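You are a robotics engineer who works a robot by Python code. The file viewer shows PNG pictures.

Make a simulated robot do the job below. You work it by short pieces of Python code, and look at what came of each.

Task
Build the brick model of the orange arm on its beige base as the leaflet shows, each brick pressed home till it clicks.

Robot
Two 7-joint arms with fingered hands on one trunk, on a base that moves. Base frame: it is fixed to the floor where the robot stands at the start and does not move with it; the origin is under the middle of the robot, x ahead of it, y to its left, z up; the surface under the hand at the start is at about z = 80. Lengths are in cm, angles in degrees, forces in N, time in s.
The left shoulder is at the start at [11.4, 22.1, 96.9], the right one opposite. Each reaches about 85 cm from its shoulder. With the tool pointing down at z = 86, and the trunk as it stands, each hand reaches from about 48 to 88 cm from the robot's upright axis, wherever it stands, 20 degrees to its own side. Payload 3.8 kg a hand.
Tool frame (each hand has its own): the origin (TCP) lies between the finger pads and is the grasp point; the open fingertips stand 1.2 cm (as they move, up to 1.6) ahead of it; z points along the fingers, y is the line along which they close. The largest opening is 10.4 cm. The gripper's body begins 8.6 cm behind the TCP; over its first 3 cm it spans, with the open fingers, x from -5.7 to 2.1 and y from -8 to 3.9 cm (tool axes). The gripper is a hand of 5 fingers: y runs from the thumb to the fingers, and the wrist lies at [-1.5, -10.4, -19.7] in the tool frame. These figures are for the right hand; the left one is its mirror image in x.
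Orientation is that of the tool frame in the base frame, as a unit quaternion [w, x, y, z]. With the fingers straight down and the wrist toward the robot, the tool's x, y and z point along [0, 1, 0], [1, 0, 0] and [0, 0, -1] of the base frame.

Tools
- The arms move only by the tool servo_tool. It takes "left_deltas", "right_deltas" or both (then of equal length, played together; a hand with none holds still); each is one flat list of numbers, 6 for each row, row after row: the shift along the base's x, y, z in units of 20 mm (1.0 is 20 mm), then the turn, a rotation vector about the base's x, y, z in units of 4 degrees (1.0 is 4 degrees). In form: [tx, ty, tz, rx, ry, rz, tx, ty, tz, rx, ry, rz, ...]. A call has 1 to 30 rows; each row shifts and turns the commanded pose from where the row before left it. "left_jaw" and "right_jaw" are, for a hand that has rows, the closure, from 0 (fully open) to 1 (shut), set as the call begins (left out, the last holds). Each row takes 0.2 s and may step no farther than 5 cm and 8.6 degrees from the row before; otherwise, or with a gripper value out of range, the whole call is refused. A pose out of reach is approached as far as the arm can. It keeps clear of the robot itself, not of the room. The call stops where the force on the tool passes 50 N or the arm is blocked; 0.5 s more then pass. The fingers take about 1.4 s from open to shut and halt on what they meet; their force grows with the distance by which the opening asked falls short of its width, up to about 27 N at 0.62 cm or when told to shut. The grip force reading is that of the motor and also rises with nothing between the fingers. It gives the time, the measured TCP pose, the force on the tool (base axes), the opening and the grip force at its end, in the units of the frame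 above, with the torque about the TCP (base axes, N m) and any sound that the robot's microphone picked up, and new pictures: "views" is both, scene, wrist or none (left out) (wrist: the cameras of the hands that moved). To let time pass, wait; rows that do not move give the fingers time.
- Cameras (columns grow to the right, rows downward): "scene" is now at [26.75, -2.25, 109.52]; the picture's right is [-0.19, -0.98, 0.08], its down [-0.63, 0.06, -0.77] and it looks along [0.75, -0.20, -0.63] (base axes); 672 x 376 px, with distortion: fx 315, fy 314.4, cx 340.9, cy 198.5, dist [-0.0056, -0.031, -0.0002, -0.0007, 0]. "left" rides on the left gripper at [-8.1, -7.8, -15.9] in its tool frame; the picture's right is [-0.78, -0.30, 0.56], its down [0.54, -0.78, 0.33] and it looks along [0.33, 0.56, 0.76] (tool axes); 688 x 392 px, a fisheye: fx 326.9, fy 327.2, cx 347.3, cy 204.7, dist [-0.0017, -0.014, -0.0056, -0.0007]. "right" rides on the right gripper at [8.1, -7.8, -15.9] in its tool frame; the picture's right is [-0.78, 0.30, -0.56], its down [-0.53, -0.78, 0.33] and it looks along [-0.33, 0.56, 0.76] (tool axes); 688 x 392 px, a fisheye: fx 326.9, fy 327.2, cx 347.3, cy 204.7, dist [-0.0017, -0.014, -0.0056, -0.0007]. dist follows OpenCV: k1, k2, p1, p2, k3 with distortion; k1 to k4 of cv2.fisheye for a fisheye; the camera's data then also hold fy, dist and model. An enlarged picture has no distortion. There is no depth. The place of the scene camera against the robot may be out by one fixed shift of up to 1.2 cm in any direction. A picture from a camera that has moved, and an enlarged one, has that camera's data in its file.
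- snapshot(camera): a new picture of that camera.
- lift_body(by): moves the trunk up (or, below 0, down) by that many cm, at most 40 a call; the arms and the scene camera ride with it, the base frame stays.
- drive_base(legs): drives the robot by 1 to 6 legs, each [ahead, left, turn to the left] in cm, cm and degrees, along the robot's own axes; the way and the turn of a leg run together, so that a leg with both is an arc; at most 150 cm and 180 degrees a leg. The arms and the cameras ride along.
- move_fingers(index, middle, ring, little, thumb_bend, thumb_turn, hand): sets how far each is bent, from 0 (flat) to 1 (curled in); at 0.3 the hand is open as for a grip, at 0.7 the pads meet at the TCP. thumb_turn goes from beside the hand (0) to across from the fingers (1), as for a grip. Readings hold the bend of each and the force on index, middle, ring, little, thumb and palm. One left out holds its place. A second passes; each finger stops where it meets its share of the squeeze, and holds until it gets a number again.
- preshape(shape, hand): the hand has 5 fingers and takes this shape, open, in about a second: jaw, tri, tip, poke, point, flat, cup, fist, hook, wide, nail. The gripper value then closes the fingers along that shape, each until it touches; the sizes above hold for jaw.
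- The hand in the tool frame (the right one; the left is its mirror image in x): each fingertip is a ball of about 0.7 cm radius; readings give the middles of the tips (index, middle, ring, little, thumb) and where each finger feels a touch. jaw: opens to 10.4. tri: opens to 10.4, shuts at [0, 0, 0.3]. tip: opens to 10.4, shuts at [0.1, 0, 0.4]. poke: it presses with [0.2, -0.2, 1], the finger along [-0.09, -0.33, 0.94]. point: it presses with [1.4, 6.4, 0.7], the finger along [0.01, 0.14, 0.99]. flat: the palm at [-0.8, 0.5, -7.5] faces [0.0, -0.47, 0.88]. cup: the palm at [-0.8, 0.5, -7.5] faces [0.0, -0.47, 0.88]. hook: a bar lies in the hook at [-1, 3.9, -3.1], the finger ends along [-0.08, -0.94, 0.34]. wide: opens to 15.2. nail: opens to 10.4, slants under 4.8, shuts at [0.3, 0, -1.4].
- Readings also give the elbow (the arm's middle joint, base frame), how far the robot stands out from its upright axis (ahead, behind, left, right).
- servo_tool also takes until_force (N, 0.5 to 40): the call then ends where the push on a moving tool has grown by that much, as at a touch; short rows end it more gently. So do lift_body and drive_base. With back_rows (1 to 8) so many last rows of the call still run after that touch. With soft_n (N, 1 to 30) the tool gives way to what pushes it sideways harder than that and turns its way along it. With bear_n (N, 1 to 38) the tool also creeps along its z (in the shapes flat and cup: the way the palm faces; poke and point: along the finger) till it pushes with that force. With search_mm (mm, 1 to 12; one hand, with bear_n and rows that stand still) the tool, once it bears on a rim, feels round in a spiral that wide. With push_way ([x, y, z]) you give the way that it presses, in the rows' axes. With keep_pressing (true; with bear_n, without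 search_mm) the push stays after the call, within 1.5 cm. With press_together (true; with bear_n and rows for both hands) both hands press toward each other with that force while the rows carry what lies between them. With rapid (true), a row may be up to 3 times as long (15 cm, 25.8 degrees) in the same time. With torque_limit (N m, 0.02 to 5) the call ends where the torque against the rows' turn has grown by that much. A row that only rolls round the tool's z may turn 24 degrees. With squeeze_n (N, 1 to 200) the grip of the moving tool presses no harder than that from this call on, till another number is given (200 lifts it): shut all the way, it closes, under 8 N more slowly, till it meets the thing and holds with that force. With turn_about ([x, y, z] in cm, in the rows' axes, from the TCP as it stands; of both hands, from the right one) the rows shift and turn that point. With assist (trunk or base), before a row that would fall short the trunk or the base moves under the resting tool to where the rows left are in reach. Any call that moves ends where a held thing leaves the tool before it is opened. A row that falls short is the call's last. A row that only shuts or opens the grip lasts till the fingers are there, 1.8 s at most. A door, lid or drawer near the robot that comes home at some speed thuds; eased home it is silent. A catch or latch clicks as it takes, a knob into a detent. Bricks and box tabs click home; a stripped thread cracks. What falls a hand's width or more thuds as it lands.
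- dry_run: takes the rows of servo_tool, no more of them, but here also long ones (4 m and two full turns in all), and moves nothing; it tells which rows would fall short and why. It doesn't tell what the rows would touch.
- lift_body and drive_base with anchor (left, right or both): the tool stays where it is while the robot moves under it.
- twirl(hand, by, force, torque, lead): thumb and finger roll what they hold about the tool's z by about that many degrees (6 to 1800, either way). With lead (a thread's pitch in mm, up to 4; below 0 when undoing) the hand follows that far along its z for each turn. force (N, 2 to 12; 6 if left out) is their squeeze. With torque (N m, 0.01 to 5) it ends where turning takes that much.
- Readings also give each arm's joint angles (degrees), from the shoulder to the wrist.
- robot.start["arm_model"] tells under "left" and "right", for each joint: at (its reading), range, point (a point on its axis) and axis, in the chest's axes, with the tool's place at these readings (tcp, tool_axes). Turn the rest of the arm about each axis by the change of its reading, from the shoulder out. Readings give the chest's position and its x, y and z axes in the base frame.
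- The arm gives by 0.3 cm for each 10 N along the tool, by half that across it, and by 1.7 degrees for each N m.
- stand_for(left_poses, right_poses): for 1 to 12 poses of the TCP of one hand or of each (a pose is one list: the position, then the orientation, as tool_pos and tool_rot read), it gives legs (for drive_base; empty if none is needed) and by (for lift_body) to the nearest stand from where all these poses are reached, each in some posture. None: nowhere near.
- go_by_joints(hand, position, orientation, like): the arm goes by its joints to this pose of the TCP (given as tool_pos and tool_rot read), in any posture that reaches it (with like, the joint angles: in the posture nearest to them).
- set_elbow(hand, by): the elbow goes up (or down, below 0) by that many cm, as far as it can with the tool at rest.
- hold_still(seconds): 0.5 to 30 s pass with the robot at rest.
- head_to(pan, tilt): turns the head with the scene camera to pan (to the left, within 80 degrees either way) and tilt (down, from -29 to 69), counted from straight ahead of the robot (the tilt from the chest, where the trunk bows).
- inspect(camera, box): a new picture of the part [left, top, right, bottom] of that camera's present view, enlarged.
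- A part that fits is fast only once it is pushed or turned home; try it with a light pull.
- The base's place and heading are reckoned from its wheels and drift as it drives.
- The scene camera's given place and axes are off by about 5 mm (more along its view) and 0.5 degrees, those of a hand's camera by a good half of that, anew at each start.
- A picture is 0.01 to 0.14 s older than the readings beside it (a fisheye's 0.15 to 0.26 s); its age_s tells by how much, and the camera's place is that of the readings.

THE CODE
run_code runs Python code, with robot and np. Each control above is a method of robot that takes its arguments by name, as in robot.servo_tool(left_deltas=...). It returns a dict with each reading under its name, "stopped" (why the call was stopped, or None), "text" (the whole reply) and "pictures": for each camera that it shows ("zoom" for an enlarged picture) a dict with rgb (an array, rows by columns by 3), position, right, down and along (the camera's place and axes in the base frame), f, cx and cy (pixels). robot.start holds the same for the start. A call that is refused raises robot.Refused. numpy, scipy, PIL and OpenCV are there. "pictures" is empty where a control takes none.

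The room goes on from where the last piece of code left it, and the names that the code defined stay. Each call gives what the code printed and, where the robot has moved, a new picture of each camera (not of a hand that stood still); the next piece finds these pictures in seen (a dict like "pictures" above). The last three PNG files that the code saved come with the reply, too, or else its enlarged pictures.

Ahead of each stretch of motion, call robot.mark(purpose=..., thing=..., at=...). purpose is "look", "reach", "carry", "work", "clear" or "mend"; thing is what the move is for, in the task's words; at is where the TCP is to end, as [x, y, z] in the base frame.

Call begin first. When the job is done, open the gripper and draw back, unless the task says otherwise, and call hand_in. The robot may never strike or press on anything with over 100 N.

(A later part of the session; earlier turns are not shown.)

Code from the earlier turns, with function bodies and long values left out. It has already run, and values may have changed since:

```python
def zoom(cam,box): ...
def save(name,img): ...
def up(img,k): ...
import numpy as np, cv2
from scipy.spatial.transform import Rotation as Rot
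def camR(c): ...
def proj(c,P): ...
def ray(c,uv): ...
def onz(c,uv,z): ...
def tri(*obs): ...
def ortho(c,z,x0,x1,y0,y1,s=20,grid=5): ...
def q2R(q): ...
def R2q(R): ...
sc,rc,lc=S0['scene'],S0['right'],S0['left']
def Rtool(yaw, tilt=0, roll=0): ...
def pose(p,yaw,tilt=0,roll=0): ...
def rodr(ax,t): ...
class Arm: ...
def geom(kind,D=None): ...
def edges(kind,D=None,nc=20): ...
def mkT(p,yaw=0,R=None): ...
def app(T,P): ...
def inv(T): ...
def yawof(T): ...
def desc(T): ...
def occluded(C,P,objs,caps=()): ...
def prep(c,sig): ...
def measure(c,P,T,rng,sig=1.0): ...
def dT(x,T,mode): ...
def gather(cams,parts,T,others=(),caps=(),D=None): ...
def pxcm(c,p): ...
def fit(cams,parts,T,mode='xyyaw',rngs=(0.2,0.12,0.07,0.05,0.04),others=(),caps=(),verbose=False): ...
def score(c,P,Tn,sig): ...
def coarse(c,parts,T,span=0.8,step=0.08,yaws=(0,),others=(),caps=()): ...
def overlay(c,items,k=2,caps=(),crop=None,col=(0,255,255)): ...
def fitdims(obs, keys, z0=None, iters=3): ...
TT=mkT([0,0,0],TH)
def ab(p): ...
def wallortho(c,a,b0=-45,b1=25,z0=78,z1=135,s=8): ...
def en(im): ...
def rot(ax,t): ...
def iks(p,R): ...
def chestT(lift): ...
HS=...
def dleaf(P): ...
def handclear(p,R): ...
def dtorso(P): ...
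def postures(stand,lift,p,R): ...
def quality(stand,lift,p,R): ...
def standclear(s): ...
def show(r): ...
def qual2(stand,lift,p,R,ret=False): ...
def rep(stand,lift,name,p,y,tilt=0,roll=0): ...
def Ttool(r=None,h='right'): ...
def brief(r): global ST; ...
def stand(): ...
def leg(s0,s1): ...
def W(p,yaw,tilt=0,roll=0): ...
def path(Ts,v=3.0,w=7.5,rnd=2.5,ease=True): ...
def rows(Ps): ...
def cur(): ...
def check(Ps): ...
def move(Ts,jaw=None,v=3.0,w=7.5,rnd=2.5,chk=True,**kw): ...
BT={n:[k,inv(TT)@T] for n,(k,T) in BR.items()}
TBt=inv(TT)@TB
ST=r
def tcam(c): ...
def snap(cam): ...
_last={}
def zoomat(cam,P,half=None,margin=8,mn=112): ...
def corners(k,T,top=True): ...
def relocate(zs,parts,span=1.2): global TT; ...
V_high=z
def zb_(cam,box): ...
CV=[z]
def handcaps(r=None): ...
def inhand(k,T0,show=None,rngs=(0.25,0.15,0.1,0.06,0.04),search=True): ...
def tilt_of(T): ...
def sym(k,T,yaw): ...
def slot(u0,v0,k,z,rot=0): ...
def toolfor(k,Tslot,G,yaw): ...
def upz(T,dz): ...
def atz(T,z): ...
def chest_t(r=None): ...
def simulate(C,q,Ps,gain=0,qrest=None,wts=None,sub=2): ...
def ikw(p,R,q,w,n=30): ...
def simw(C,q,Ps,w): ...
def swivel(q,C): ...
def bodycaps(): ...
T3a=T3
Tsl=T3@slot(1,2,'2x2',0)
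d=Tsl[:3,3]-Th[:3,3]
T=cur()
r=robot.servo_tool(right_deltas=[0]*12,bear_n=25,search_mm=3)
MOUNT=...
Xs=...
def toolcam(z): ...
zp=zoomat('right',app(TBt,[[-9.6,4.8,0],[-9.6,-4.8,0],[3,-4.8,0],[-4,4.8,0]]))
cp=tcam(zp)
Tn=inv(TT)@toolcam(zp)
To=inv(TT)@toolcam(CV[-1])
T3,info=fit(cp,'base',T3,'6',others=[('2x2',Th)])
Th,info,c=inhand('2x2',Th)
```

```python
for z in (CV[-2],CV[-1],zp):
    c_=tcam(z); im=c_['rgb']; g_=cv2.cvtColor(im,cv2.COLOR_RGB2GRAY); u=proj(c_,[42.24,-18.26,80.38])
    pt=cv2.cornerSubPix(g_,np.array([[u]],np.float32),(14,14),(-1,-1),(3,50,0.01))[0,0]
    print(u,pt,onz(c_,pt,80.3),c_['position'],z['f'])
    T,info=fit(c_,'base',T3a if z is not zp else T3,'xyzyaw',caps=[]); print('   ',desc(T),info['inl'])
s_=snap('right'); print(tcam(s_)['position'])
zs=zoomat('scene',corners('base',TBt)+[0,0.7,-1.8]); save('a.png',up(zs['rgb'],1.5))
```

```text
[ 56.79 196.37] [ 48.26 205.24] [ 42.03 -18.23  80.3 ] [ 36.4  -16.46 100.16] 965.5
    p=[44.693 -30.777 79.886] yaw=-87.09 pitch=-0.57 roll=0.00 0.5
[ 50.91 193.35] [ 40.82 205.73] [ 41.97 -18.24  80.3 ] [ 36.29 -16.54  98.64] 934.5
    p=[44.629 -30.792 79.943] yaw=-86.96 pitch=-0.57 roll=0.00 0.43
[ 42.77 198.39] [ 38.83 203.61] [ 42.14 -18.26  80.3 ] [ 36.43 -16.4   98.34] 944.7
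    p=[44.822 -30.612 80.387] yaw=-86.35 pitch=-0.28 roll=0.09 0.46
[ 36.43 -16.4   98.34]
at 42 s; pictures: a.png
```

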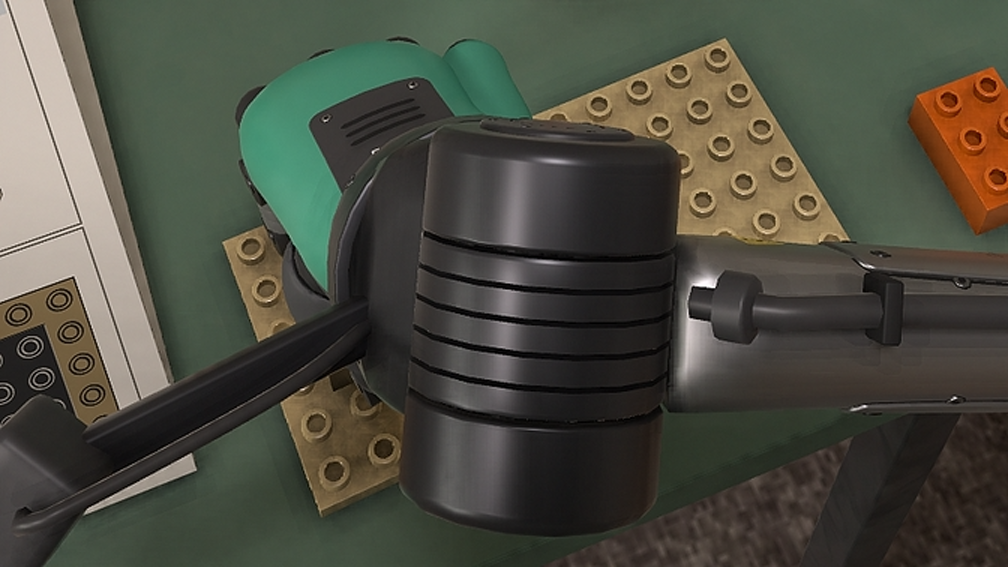

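```python
r=robot.servo_tool(right_deltas=[0]*48,bear_n=22); brief(r); print(r['right_fingertips'],r['right_torque'])
def look(k,Th,T3,others=(),pts=None,show=True):
    zp=zoomat('right',app(TBt,pts if pts is not None else [[-9.6,4.8,0],[-9.6,-4.8,0],[3,-4.8,0],[-4,4.8,0]])); cp=tcam(zp); cp['caps']=bodycaps()
    T3,s=coarse(cp,'base',T3,span=0.6,step=0.06,yaws=(-1,0,1),others=[(k,Th)]);T3,info=fit(cp,'base',T3,'6',others=[(k,Th)]); print('base',desc(T3),info['inl'])
    Th,info,c=inhand(k,Th); print('in tool',desc(inv(inv(TT)@toolcam(zp))@Th),info['inl']); print('on plate',desc(inv(T3)@Th)); print('cam tool',desc(inv(TT)@toolcam(zp)))
    if show: save('a.png',np.hstack([cp['rgb'],c['rgb']]))
    return Th,T3
Th,T3=look('2x2',Th,T3)
```

```text
t=43.5 tcp(ab)=[ 44.8  -24.16  82.22] yaw=3.4 tilt=[-0.3  0.2] F=[-2.4 -2.4 22.4] w=2.48 gf=27.4 ff=[14.3, 13.0, 0.0, 0.0, 31.1, 0.0] el=[ 23 -57  97] q=[ 20  39 -58 132   0 -88  66] stop=None ["right joints allow a turn about the tool's z of: [60.0, -260.0]", 'heard: click']
[[0.81, 1.92, 0.3], [-0.82, 1.86, 0.34], [-2.53, -0.5, -6.55], [-3.63, -0.47, -6.99], [0.05, -2.09, 0.2]] [-0.03, 0.05, -0.03]
base p=[44.796 -30.737 80.331] yaw=-86.33 pitch=-0.33 roll=0.09 0.79
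in tool p=[-0.212 -0.325 1.332] yaw=-179.85 pitch=-0.30 roll=178.97 0.52
on plate p=[-6.383 0.011 0.576] yaw=-0.47 pitch=0.84 roll=-0.63
cam tool p=[44.698 -24.138 82.206] yaw=93.36 pitch=-0.22 roll=179.52
at 44 s; pictures: scene, a.png
```

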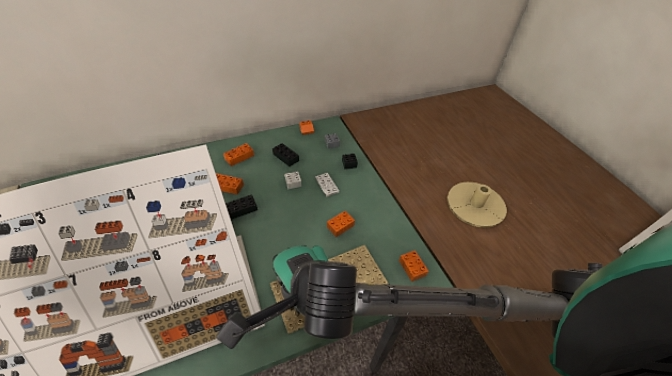

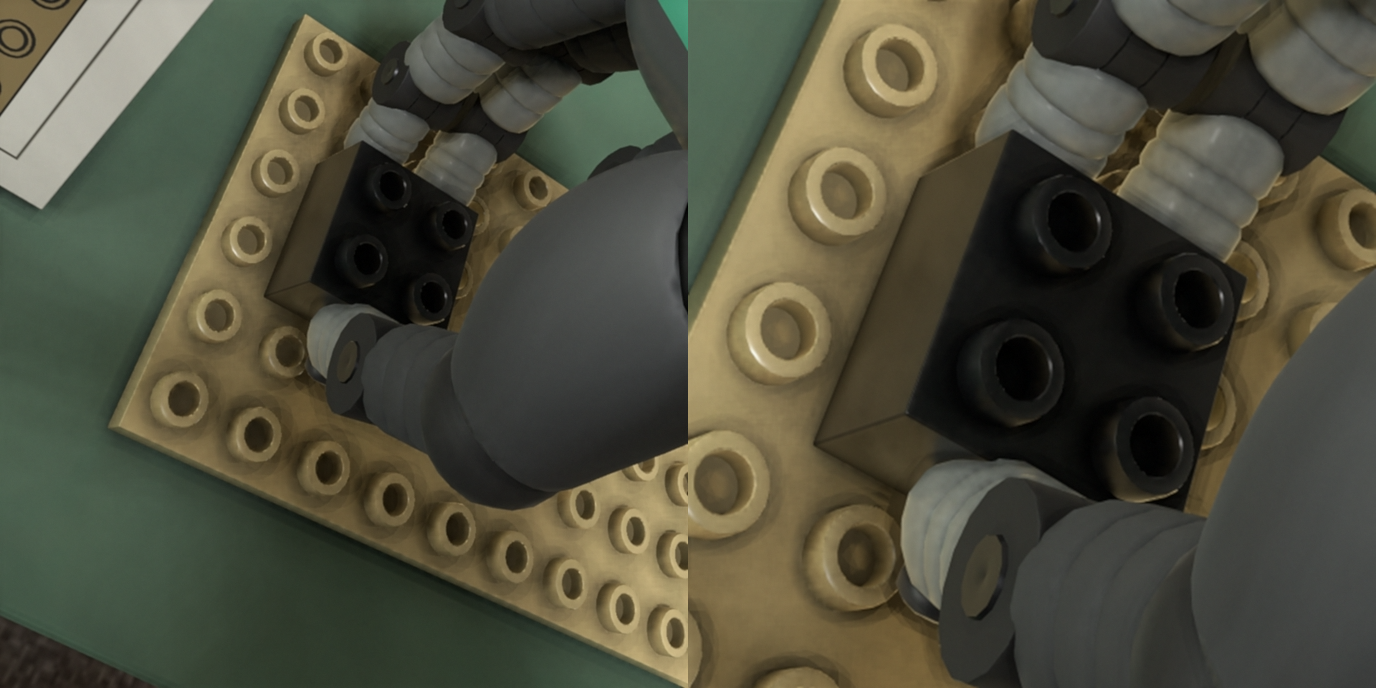

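```python
lib9=r'''
CAL=np.array([0.12,0.22,0,0,0,0.])
def setopen(w):
    y=w/2+0.75
    HS[5:14]=[[0.8,y*0.6+2.6,-4.5,1.2],[-1,y*0.6+2.6,-4.5,1.2],[-4.2,2.8,-6,1.5],[0.9,y,0.3,0.8],[-0.9,y,0.3,0.8],[0.9,y+0.9,-1.8,0.95],[-0.9,y+0.9,-1.8,0.95],[0,-y-0.2,0.2,1.0],[0,-y*0.6-2.6,-4,1.6]]
def jawfor(w): return float(np.clip(1-w/10.3,0,1))
def ctool(z): return inv(TT)@toolcam(z)
def heading(T): return float(np.degrees(np.arctan2(T[1,1],T[0,1])))
def graspT(n,yaw,h=1.8,off=(0,0),tilt=0,roll=0,T=None):
    k,Tb=BT[n]; Tb=Tb if T is None else T
    y=yawof(Tb)+90*round((yaw-yawof(Tb))/90); R=Rtool(y,tilt,roll)
    return mkT(Tb[:3,3]+Rtool(y)@[off[0],off[1],-h],R=R)
def seebrick(n,free=True,span=0.7,others=()):
    k,T=BT[n]; z=zoomat('right',corners(k,T),margin=22); c=tcam(z); c['caps']=bodycaps()
    T2,s=coarse(c,k,T,span=span,step=0.07,yaws=(-2,0,2),others=others); T2,info=fit(c,k,T2,'xyzyaw',rngs=(0.15,0.1,0.1,0.06,0.04),others=others)
    print(n,'seen: score %.2f'%s,desc(T2),'inl',info['inl'],'n',info['n'],'| from map',np.round(T2[:3,3]-T[:3,3],2),round(yawof(T2)-yawof(T),1),'| in tool',np.round((inv(ctool(z))@T2)[:3,3],2))
    return T2,c
def rel(Tfrom,Tto):
    """target for move() that makes the same step from the pose as read"""
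    T=cur(); T[:3,3]+=Tto[:3,3]-Tfrom[:3,3]; T[:3,:3]=Tto[:3,:3]@Tfrom[:3,:3].T@T[:3,:3]; return T
MODEL=[('base',np.eye(4))]
def letgo(w,up=0.5,rise=3.0):
    R_=[0,0,up/2,0,0,0]+[0]*6+[0,0,0.2,0,0,0]+[0,0,(rise-0.4)/4,0,0,0]*2
    return brief(robot.servo_tool(right_deltas=R_,right_jaw=jawfor(w),views='none'))
'''
open('lib9.py','w').write(lib9); exec(lib9)
MODEL.append(('2x2',slot(1,2,'2x2',0)))
TBt=mkT([T3[0,3],T3[1,3],80.15],yawof(T3)); TBt[:3,3]+=Rtool(3)@[0.12,0.22,0]
robot.mark(purpose='clear', thing='black 2x2 brick', at=app(TT,upz(cur(),3)[:3,3]).tolist())
r=letgo(4.8)
Tp=graspT('k24A',95); setopen(8.6)
robot.mark(purpose='reach', thing='black 2x4 brick', at=app(TT,Tp[:3,3]).tolist())
r=move([W([51,-30,88],25),W([64,-29,88],80),atz(Tp,86.2)],jaw=jawfor(8.6))
T2,c=seebrick('k24A'); save('a.png',overlay(c,[('2x4',T2)],k=1))
```

```text
t=45.0 tcp(ab)=[ 44.73 -24.09  84.65] yaw=3.4 tilt=[-0.1 -0.1] F=[ 0.1 -0.2  0.5] w=4.96 gf=0.0 ff=[0.0, 0.0, 0.0, 0.1, 0.0, 0.0] el=[ 24 -56  97] q=[ 22  38 -56 136   2 -93  64] stop=None ["right joints allow a turn about the tool's z of: [30.0, -260.0]"]
rows 16 hand clear (leaflet, wall) [ 3.9 18.2] every row is in reach
t=48.7 tcp(ab)=[ 67.89 -19.28  86.22] yaw=95.4 tilt=[-0.   0.1] F=[0.3 0.1 0.7] w=8.57 gf=0.0 ff=[0.1, 0.1, 0.1, 0.0, 0.1, 0.1] el=[ 40 -43 107] q=[ 65  13 -52  50  83 -77 -69] stop=None ["right joints allow a turn about the tool's z of: [180.0, -20.0]"]
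k24A seen: score 0.46 p=[68.088 -19.079 80.132] yaw=-84.46 pitch=0.00 roll=0.00 inl 0.69 n 578 | from map [ 0.21  0.1  -0.02] 0.2 | in tool [-0.32  0.27  6.05]
at 49 s; pictures: scene, right, a.png
```

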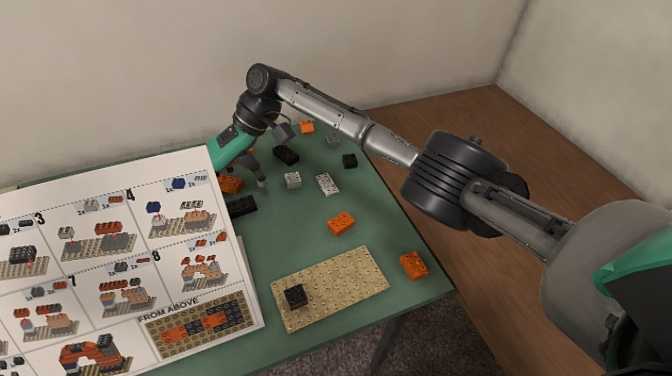

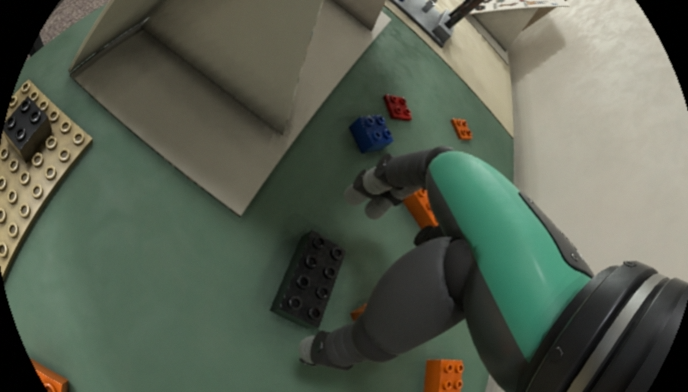

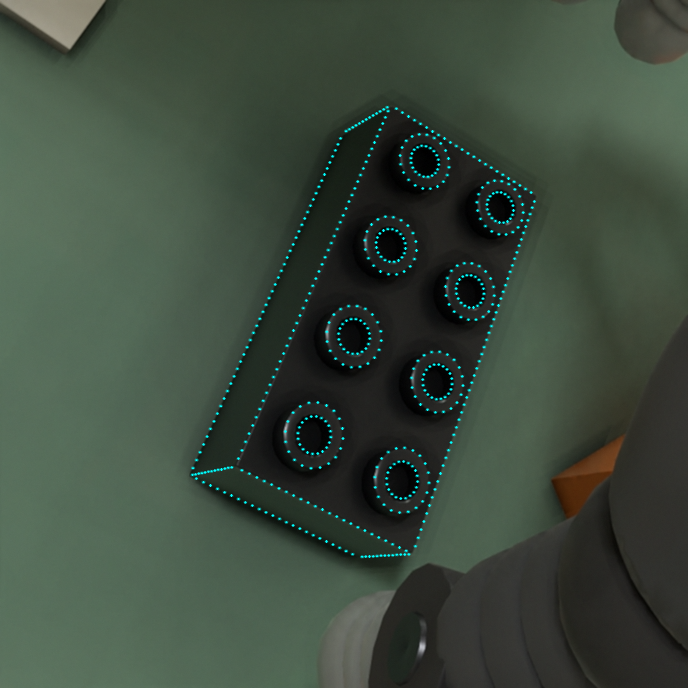

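```python
def grab(n,T2,c,yaw,h=1.8,off=(0,0),tilt=0,roll=0,**kw):
    Tp=graspT(n,yaw,h,off,tilt,roll,T=T2); Tn=ctool(c['raw'])
    r=move([rel(Tn,Tp)],v=1.6,rnd=1.0,chk=False,views='none')
    r=brief(robot.servo_tool(right_deltas=[0]*6,right_jaw=1.0,views='wrist',**kw)); print(r['right_fingertips'],r['right_touch'])
    k=BT[n][0]; z0=zoomat('right',corners(k,T2),margin=12)
    Th,info,c2=inhand(k,ctool(z0)@inv(Tp)@T2); G=inv(ctool(c2['raw']))@Th
    print('held',desc(Th),info['inl'],'| in tool',desc(G)); save('a.png',overlay(c2,[(k,Th)],k=1,caps=c2['caps']))
    return G
G=grab('k24A',T2,c,95)
```

```text
t=50.2 tcp(ab)=[ 68.11 -19.04  82.07] yaw=95.7 tilt=[-0.2 -0.3] F=[0.4 0.2 0.1] w=8.57 gf=0.0 ff=[0.0, 0.1, 0.1, 0.0, 0.0, 0.0] el=[ 40 -42 106] q=[ 64   9 -52  41  83 -74 -76] stop=None ["right joints allow a turn about the tool's z of: [170.0, -10.0]"]
t=51.7 tcp(ab)=[ 68.13 -19.04  82.04] yaw=95.5 tilt=[-0.1  0.1] F=[ 0.  -0.3  0.9] w=5.79 gf=27.1 ff=[10.1, 9.5, 0.0, 0.1, 19.8, 0.1] el=[ 40 -42 106] q=[ 64   9 -52  41  83 -74 -76] stop=None ["right joints allow a turn about the tool's z of: [170.0, -10.0]"]
[[0.86, 3.7, 0.32], [-0.84, 3.67, 0.36], [-2.53, -0.77, -5.8], [-3.62, -0.79, -6.41], [0.02, -3.58, 0.32]] [[0.93, 3.22, 0.38], [-0.89, 3.27, 0.47], None, None, [-0.02, -3.04, 0.36]]
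held p=[67.956 -19.069 80.236] yaw=-84.04 pitch=0.14 roll=-0.35 0.56 | in tool p=[0.100 -0.043 1.674] yaw=-90.53 pitch=-0.06 roll=179.66
at 52 s; pictures: scene, right, a.png
```

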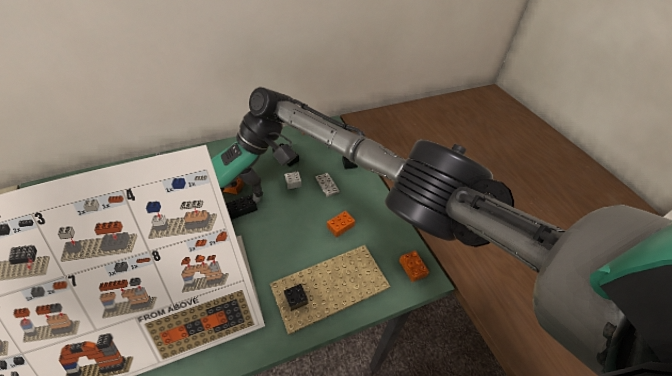

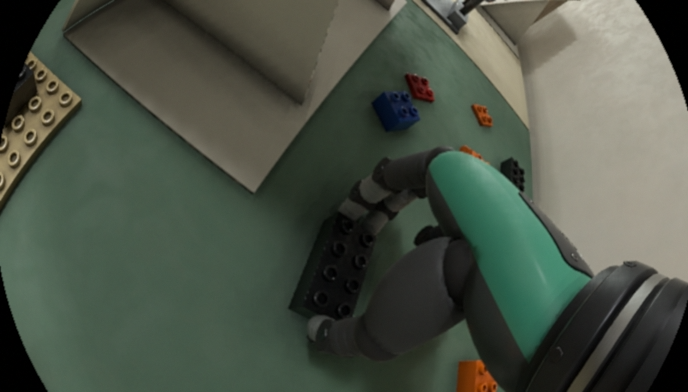

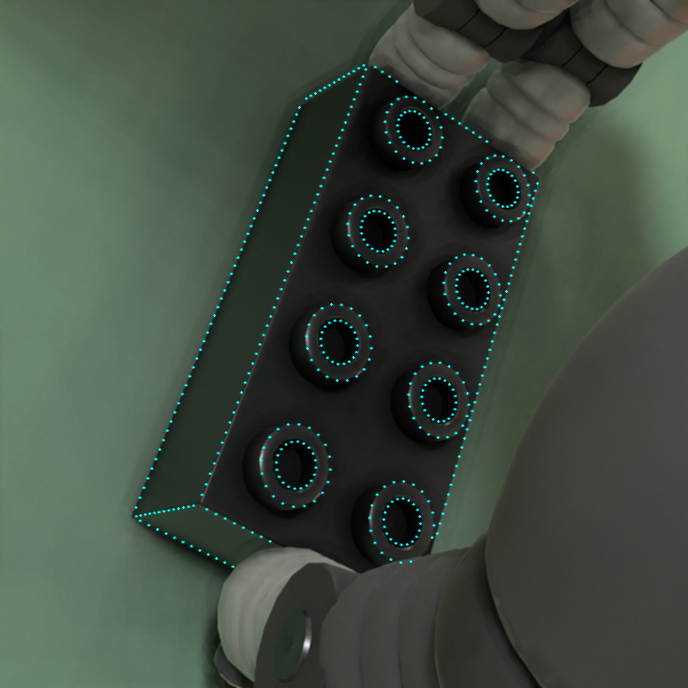

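```python
lib10=r'''
def seeboth(k,G,sl,name='a.png',half=5.0,search=True,mode='6'):
    """fit the built model and the held brick in the hand camera"""
    global TBt
    Ts=TBt@sl; cen=Ts[:3,3]; Tn=cur()
    pts=np.vstack([app(Tn,[[-1.5,y,0] for y in(-3,3)]),app(TBt,[[np.clip(sl[0,3]+du,-9.6,9.6),v,0.5] for du in(-half,half) for v in(-4.8,4.8)])])
    zp=zoomat('right',pts); cp=tcam(zp); cp['caps']=bodycaps(); Tn=ctool(zp); Th=Tn@G
    zh=zoomat('right',np.vstack([corners(k,Th),corners(k,Ts)]),margin=12); ch=tcam(zh); ch['caps']=cp['caps']
    oth=[(k,Th)]; T=TBt; s=0
    if search: T,s=coarse(cp,MODEL,T,span=0.6,step=0.06,yaws=(-1,0,1),others=oth)
    T,i1=fit([cp],MODEL,T,'xyzyaw',rngs=(0.12,0.1,0.07),others=oth); T,i1=fit([cp,ch],MODEL,T,'6',rngs=(0.07,0.05,0.04),others=oth)
    objs=[(kk,T@Tp) for kk,Tp in MODEL]
    if search: Th,s2=coarse(ch,k,Th,span=0.2,step=0.04,yaws=(-1.5,0,1.5),caps=ch['caps'])
    Th,i2=fit(ch,k,Th,mode,rngs=(0.12,0.08,0.06,0.04),others=objs)
    G=inv(Tn)@Th; E=sym(k,inv(T@sl)@Th,0)
    print('base %s inl %.2f n %d s %.2f\nin tool %s inl %.2f\nOFF SLOT %s'%(desc(T),i1['inl'],i1['n'],s,desc(G),i2['inl'],desc(E)))
    if name: save(name,np.hstack([overlay(cp,objs+[(k,Th)],k=1,caps=cp['caps']),overlay(ch,objs+[(k,Th)],k=1,caps=cp['caps'])]))
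    TBt=mkT(T[:3,3],yawof(T))
    return dict(G=G,E=E,Tm=T,Th=Th,Tn=Tn,cp=cp,ch=ch)
def align(k,o,sl,gap,ktilt=0.0,**kw):
    """step that sets the held brick gap cm over its seat"""
    Ts=o['Tm']@sl; Th=sym(k,o['Th'],yawof(Ts)); rv=Rot.from_matrix(Ts[:3,:3]@Th[:3,:3].T).as_rotvec()*[ktilt,ktilt,1]
    Tw=mkT(app(Ts,[0,0,gap]),R=Rot.from_rotvec(rv).as_matrix()@Th[:3,:3])
    kw.setdefault('views','none')
    return move([rel(o['Tn'],Tw@inv(Th)@o['Tn'])],v=1.2,rnd=0.8,chk=False,**kw)
def press(F=22,n=7,**kw):
    kw.setdefault('views','none')
    r=brief(robot.servo_tool(right_deltas=[0]*6*n,bear_n=F,**kw)); return r
def level(G):
    """G with its tilt taken out"""
    R=Rtool(0)@G[:3,:3]; y=np.degrees(np.arctan2(R[1,0],R[0,0])); return mkT(G[:3,3],R=Rtool(0).T@mkT([0,0,0],y)[:3,:3])
'''
open('lib10.py','w').write(lib10); exec(lib10)
sl=slot(7,3,'2x4',0); Tgt=toolfor('2x4',TBt@sl,level(G),93); setopen(6.4)
robot.mark(purpose='carry', thing='black 2x4 brick', at=app(TT,Tgt[:3,3]).tolist())
T0=cur()
r=move([atz(T0,86),W([64,-27,86.5],94),atz(Tgt,86.5),upz(Tgt,1.6)],views='none')
o=seeboth('2x4',G,sl)
```

```text
rows 14 hand clear (leaflet, wall) [ 8.  17.8] every row is in reach
t=54.9 tcp(ab)=[ 47.07 -35.24  83.81] yaw=93.3 tilt=[ 0.  -0.1] F=[ 0.1  0.4 -0.1] w=5.23 gf=26.5 ff=[13.3, 12.2, 0.0, 0.0, 25.7, 0.0] el=[ 23 -66 108] q=[ 29  65 -43 115  93 -63 -59] stop=None ["right joints allow a turn about the tool's z of: [140.0, -150.0]"]
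base p=[45.077 -30.562 79.959] yaw=-86.00 pitch=0.18 roll=-0.21 inl 0.67 n 2191 s 0.52
in tool p=[0.080 0.061 1.660] yaw=-90.07 pitch=-0.08 roll=-179.32 inl 0.58
OFF SLOT p=[-0.108 -0.016 1.643] yaw=-0.63 pitch=-0.03 roll=1.04
at 55 s; pictures: scene, right, a.png
```

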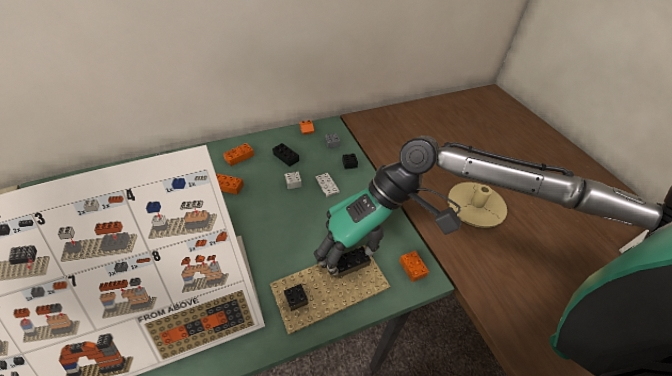

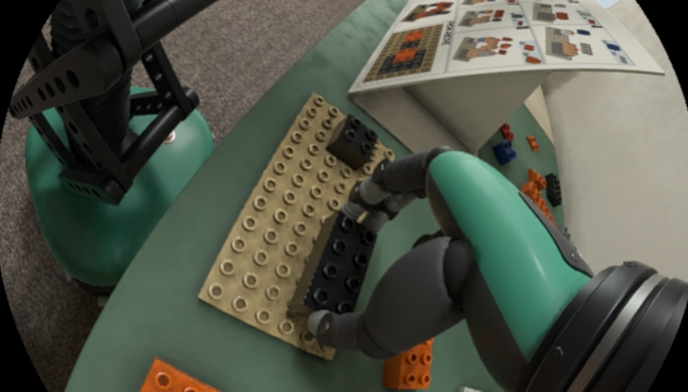

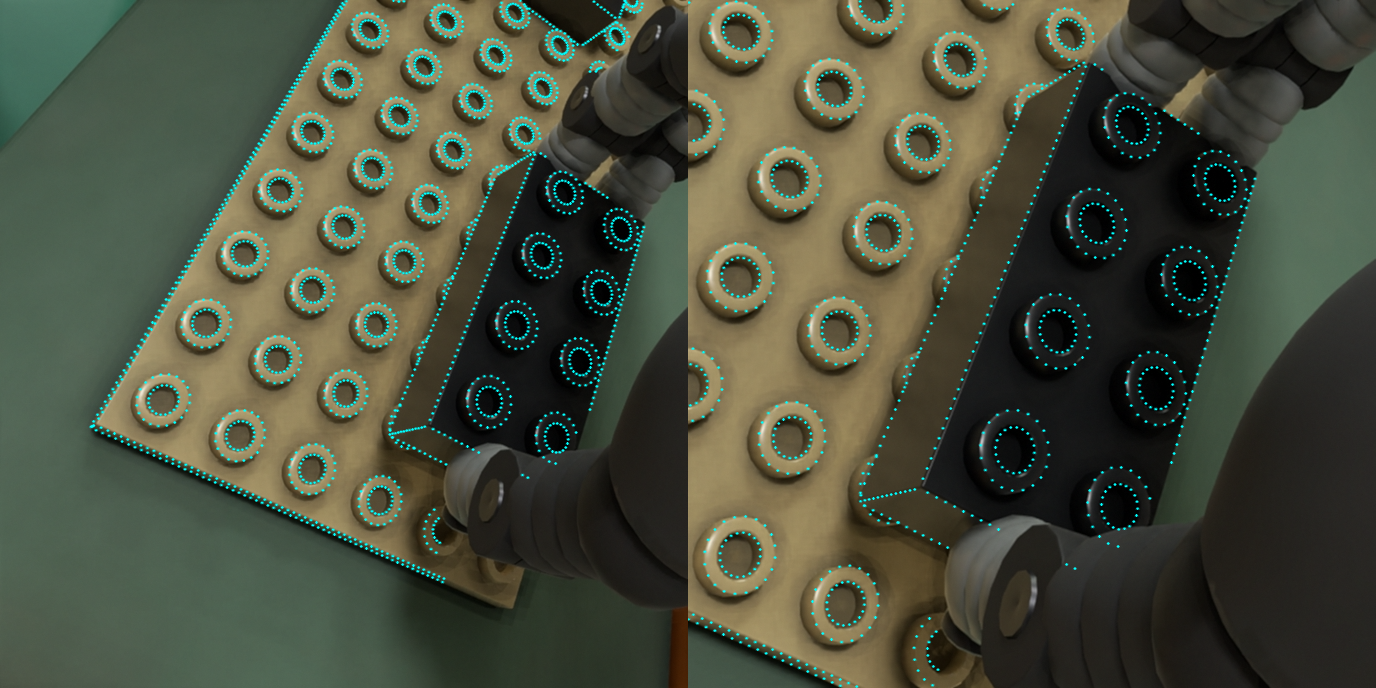

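```python
TORSO1=tcam(_last[('right',ST['time'])]); TORSO1['stand']=stand()
robot.mark(purpose='work', thing='black 2x4 brick', at=app(TT,Tgt[:3,3]).tolist())
r=align('2x4',o,sl,0.62,ktilt=0.5)
o=seeboth('2x4',o['G'],sl)
```

```text
t=55.7 tcp(ab)=[ 47.16 -35.15  83.01] yaw=93.6 tilt=[-0.3  0.2] F=[ 0.1 -0.5  4.3] w=5.23 gf=27.0 ff=[13.4, 12.2, 0.0, 0.0, 26.4, 0.0] el=[ 23 -66 107] q=[ 28  64 -43 113  93 -64 -60] stop=None ["right joints allow a turn about the tool's z of: [140.0, -150.0]"]
base p=[45.183 -30.507 80.115] yaw=-86.06 pitch=-0.03 roll=0.16 inl 0.65 n 2129 s 0.52
in tool p=[0.138 0.029 1.613] yaw=-89.85 pitch=0.17 roll=179.77 inl 0.56
OFF SLOT p=[-0.039 -0.029 0.578] yaw=-0.36 pitch=0.05 roll=-0.62
at 56 s; pictures: scene, right, a.png
```

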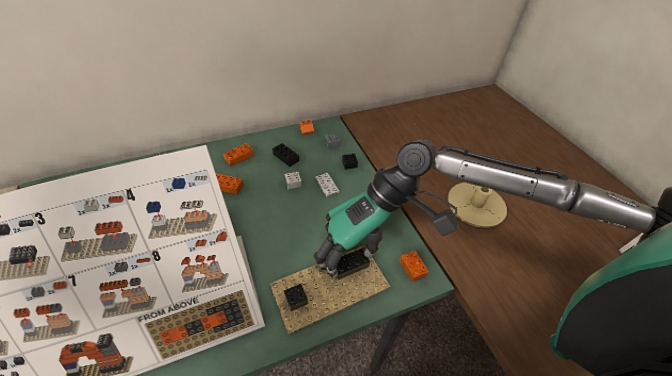

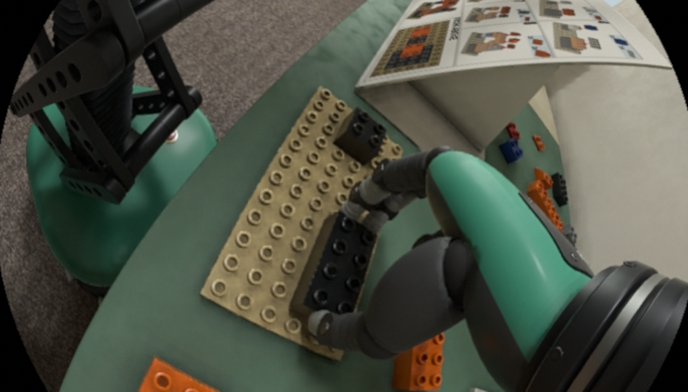

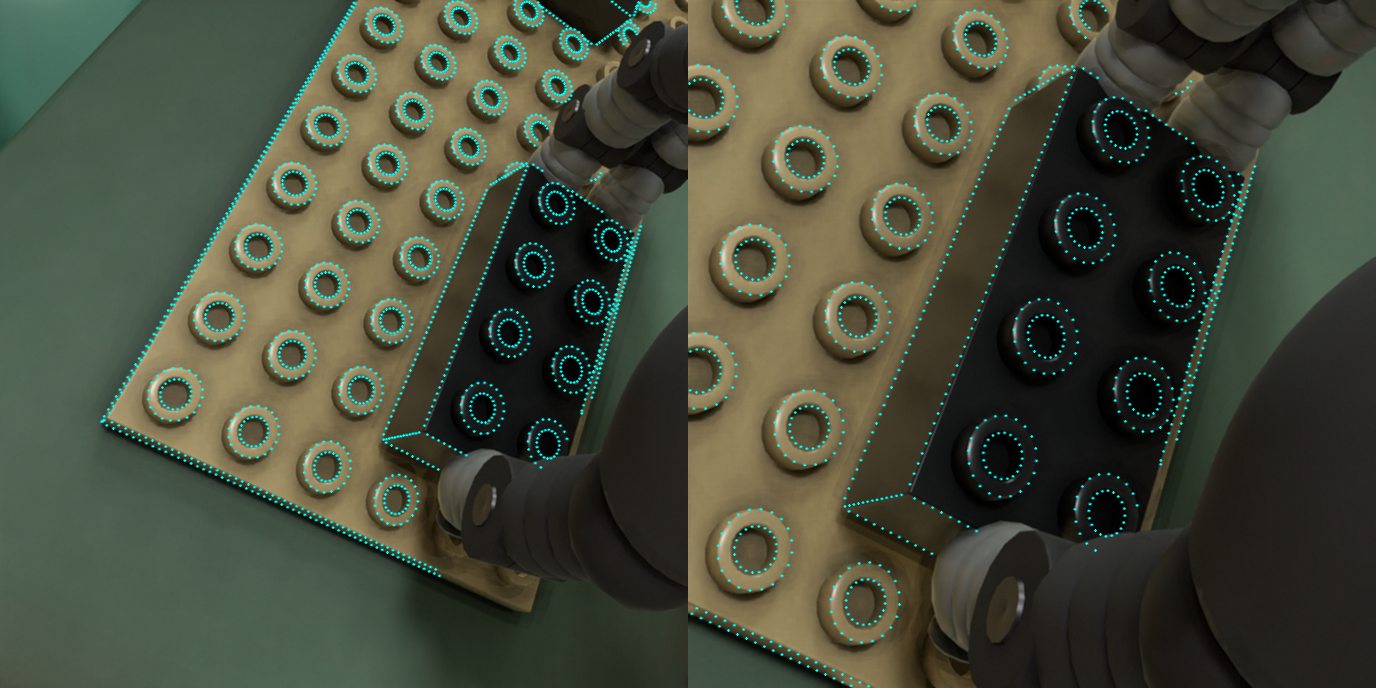

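```python
r=press(25,8)
o=seeboth('2x4',o['G'],sl)
```

```text
t=57.4 tcp(ab)=[ 47.11 -35.16  82.54] yaw=93.8 tilt=[ 0.  -0.1] F=[-1.4 -1.6 25. ] w=5.23 gf=27.0 ff=[13.3, 13.2, 0.1, 0.1, 28.1, 0.1] el=[ 23 -65 107] q=[ 28  63 -44 112  92 -63 -61] stop=None ["right joints allow a turn about the tool's z of: [170.0, -150.0]", 'heard: click']
base p=[45.075 -30.415 80.141] yaw=-86.25 pitch=-0.00 roll=0.17 inl 0.64 n 2220 s 0.58
in tool p=[-0.042 0.176 1.758] yaw=-90.81 pitch=-1.46 roll=179.66 inl 0.54
OFF SLOT p=[-0.186 0.169 -0.201] yaw=0.72 pitch=1.43 roll=-0.37
at 57 s; pictures: scene, right, a.png
```

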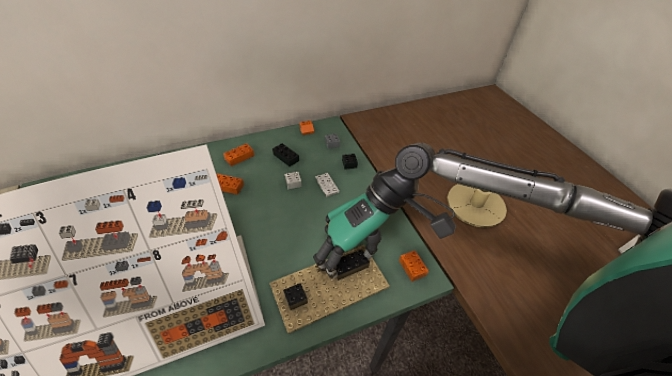

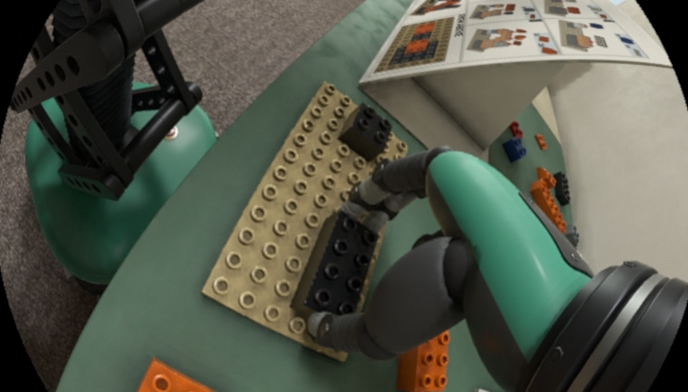

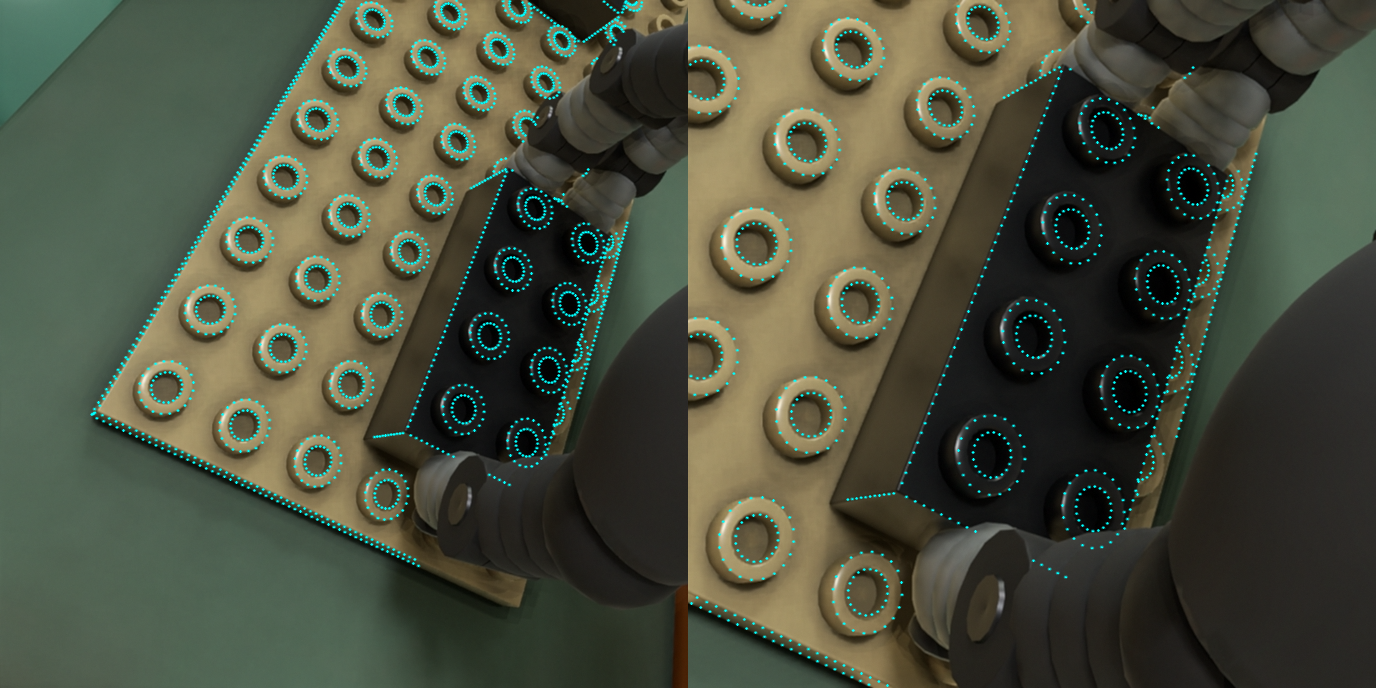

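```python
lib10=lib10.replace("others=objs)","others=[(kk,upz(Tq,-0.4)) for kk,Tq in objs])"); open('lib10.py','w').write(lib10); exec(lib10)
MODEL.append(('2x4',sl))
robot.mark(purpose='clear', thing='black 2x4 brick', at=app(TT,upz(cur(),3)[:3,3]).tolist())
r=letgo(8.0,up=0.9)
Tp=graspT('k24B',24); setopen(8.4)
robot.mark(purpose='reach', thing='second black 2x4 brick', at=app(TT,Tp[:3,3]).tolist())
r=move([W([53,-35,88],85),W([75,-33,88],32),atz(Tp,86.0)],jaw=jawfor(8.4),views='none')
T2,c=seebrick('k24B'); save('a.png',overlay(c,[('2x4',T2)],k=1))
```

```text
t=58.9 tcp(ab)=[ 47.11 -35.24  85.23] yaw=93.8 tilt=[0.1 0.1] F=[-0.6 -0.4 -0.4] w=7.88 gf=0.0 ff=[0.1, 0.0, 0.0, 0.0, 0.1, 0.0] el=[ 24 -66 108] q=[ 30  65 -42 115  94 -66 -58] stop=None ["right joints allow a turn about the tool's z of: [130.0, -150.0]"]
rows 14 hand clear (leaflet, wall) [9.9 5.6] every row is in reach
t=62.2 tcp(ab)=[ 80.75 -32.66  86.02] yaw=24.4 tilt=[-0.   0.3] F=[ 0.3 -0.6  0. ] w=8.29 gf=0.1 ff=[0.0, 0.0, 0.1, 0.1, 0.1, 0.0] el=[ 40 -47 108] q=[ 65  20 -48  47  53 -54  -6] stop=None ["right joints allow a turn about the tool's z of: [70.0, -20.0]"]
k24B seen: score 0.46 p=[80.947 -32.470 80.306] yaw=24.17 pitch=0.00 roll=0.00 inl 0.7 n 578 | from map [0.19 0.16 0.16] 0.1 | in tool [0.12 0.31 5.75]
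at 62 s; pictures: scene, right, a.png
```

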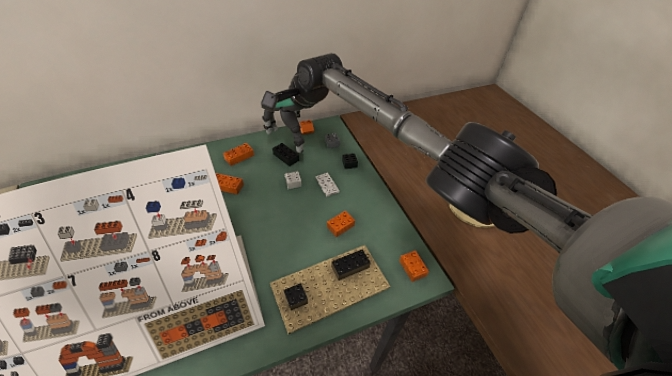

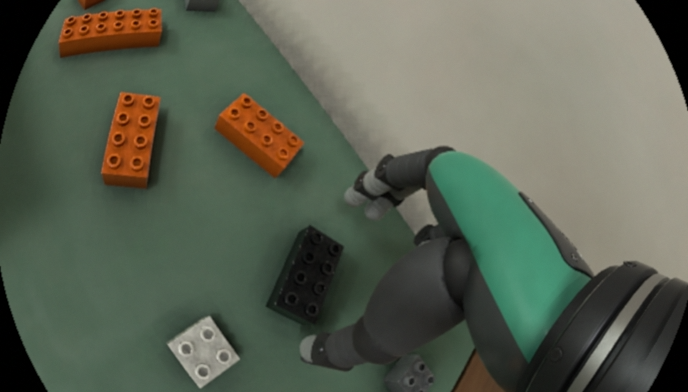

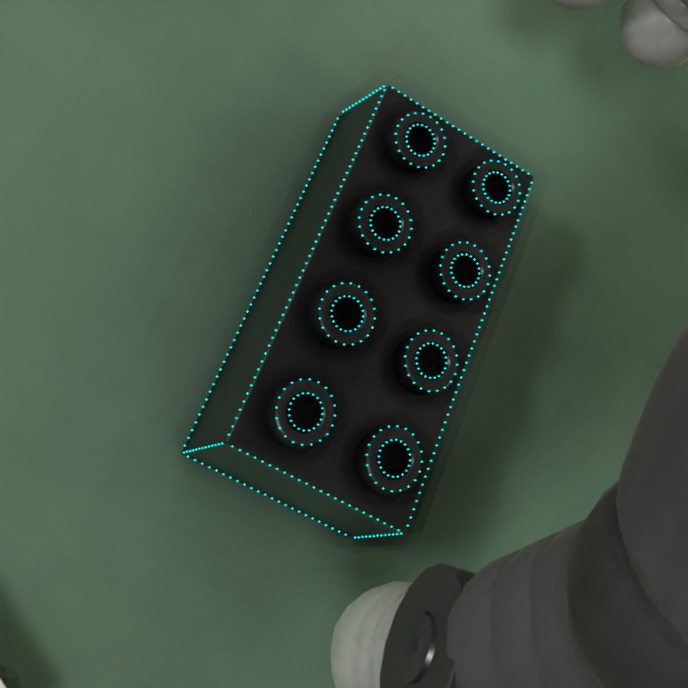

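```python
G=grab('k24B',T2,c,24,h=1.85)
assert np.abs(G[:2,3]).max()<0.4 and abs(G[2,3]-1.8)<0.35
sl=slot(7,1,'2x4',0); Tgt=toolfor('2x4',TBt@sl,level(G),93); setopen(6.4)
robot.mark(purpose='carry', thing='second black 2x4 brick', at=app(TT,Tgt[:3,3]).tolist())
T0=cur(); Th_=Tgt.copy(); Th_[0,3]-=0.7
r=move([atz(T0,86.5),atz(Th_,87),upz(Th_,1.6)],views='none')
o=seeboth('2x4',G,sl)
```

```text
t=63.2 tcp(ab)=[ 80.91 -32.41  82.01] yaw=24.0 tilt=[ 0.1 -0.3] F=[-0.4  0.5 -0.6] w=8.29 gf=0.0 ff=[0.1, 0.0, 0.0, 0.0, 0.0, 0.0] el=[ 40 -46 107] q=[ 64  16 -48  39  52 -48  -9] stop=None ["right joints allow a turn about the tool's z of: [60.0, -10.0]"]
t=64.5 tcp(ab)=[ 80.93 -32.39  82.02] yaw=24.0 tilt=[ 0.1 -0.3] F=[ 0.6 -0.3 -0.2] w=5.89 gf=26.7 ff=[4.3, 4.1, 0.1, 0.1, 8.4, 0.0] el=[ 40 -45 107] q=[ 64  16 -48  39  52 -48  -9] stop=None ["right joints allow a turn about the tool's z of: [60.0, -10.0]"]
[[0.92, 3.69, 0.41], [-0.9, 3.75, 0.4], [-2.51, -0.74, -5.61], [-3.64, -0.8, -6.24], [0.02, -3.66, 0.36]] [[0.84, 3.24, 0.39], [-0.92, 3.25, 0.39], None, None, [0.03, -3.12, 0.31]]
held p=[80.908 -32.419 80.187] yaw=23.98 pitch=-0.20 roll=0.38 0.59 | in tool p=[0.036 0.037 1.757] yaw=89.92 pitch=0.19 roll=-179.32
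rows 18 hand clear (leaflet, wall) [10.2  5.9] every row is in reach
t=68.5 tcp(ab)=[ 43.02 -35.36  84.05] yaw=93.5 tilt=[-0.5  0.3] F=[-1.   1.  -0.7] w=5.13 gf=26.8 ff=[13.7, 13.1, 0.1, 0.0, 26.9, 0.0] el=[ 21 -68 110] q=[ 23  72 -41 122  95 -58 -58] stop=None ["right joints allow a turn about the tool's z of: [70.0, -160.0]"]
base p=[45.011 -30.520 79.854] yaw=-86.45 pitch=0.01 roll=0.10 inl 0.66 n 1648 s 0.46
in tool p=[0.047 0.154 1.722] yaw=89.91 pitch=0.01 roll=-179.45 inl 0.61
OFF SLOT p=[-0.267 -0.777 1.826] yaw=0.03 pitch=0.56 roll=-0.94
at 68 s; pictures: scene, right, a.png
```

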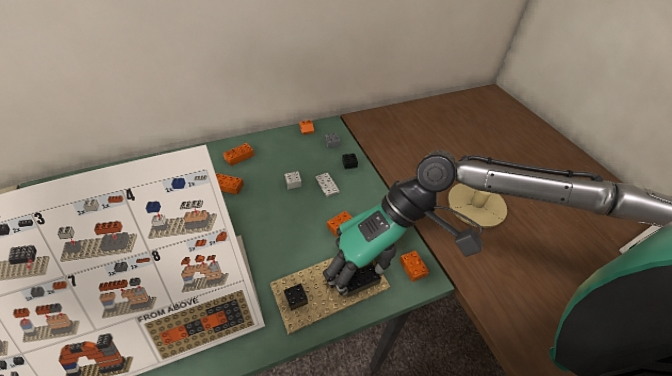

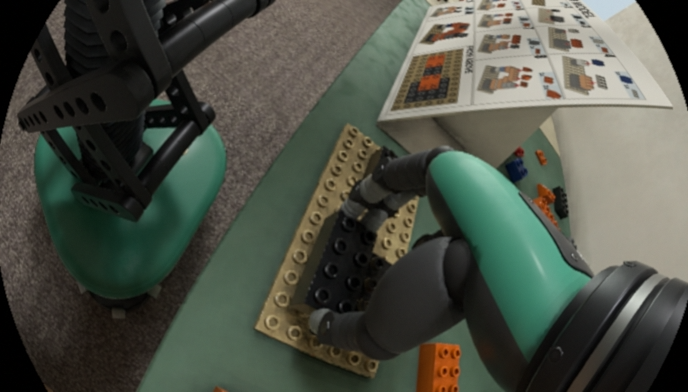

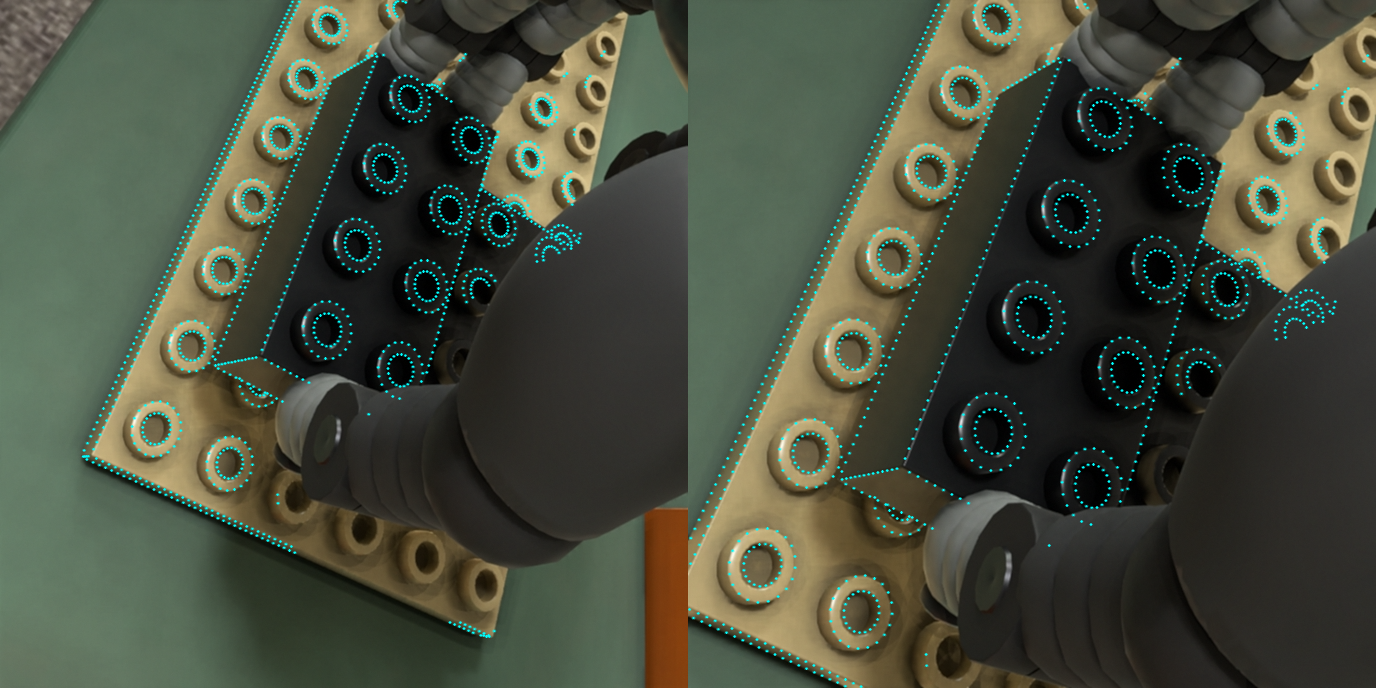

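```python
TORSO2=tcam(_last[('right',ST['time'])]); TORSO2['stand']=stand()
robot.mark(purpose='work', thing='second black 2x4 brick', at=app(TT,Tgt[:3,3]).tolist())
r=align('2x4',o,sl@mkT([0,-0.04,0]),0.8,ktilt=0.5)
o=seeboth('2x4',o['G'],sl,name=None)
E=o['E']
if np.abs(E[:2,3]).max()<0.07 and abs(yawof(E))<0.7:
    r=press(25,8); o=seeboth('2x4',o['G'],sl)
```

```text
t=69.3 tcp(ab)=[ 43.78 -35.55  82.97] yaw=93.5 tilt=[ 0.  -0.2] F=[-0.9 -0.3 -0.1] w=5.13 gf=27.1 ff=[13.6, 13.2, 0.0, 0.1, 26.7, 0.1] el=[ 22 -67 109] q=[ 23  70 -42 120  93 -58 -59] stop=None ["right joints allow a turn about the tool's z of: [140.0, -160.0]"]
base p=[45.283 -30.600 79.968] yaw=-86.40 pitch=-0.15 roll=0.51 inl 0.65 n 1451 s 0.45
in tool p=[0.073 0.136 1.680] yaw=89.94 pitch=0.03 roll=-179.75 inl 0.57
OFF SLOT p=[-0.118 -0.128 0.631] yaw=-0.03 pitch=0.13 roll=-0.47
at 69 s; pictures: scene, right, 137_zoom.png, 138_zoom.png
```

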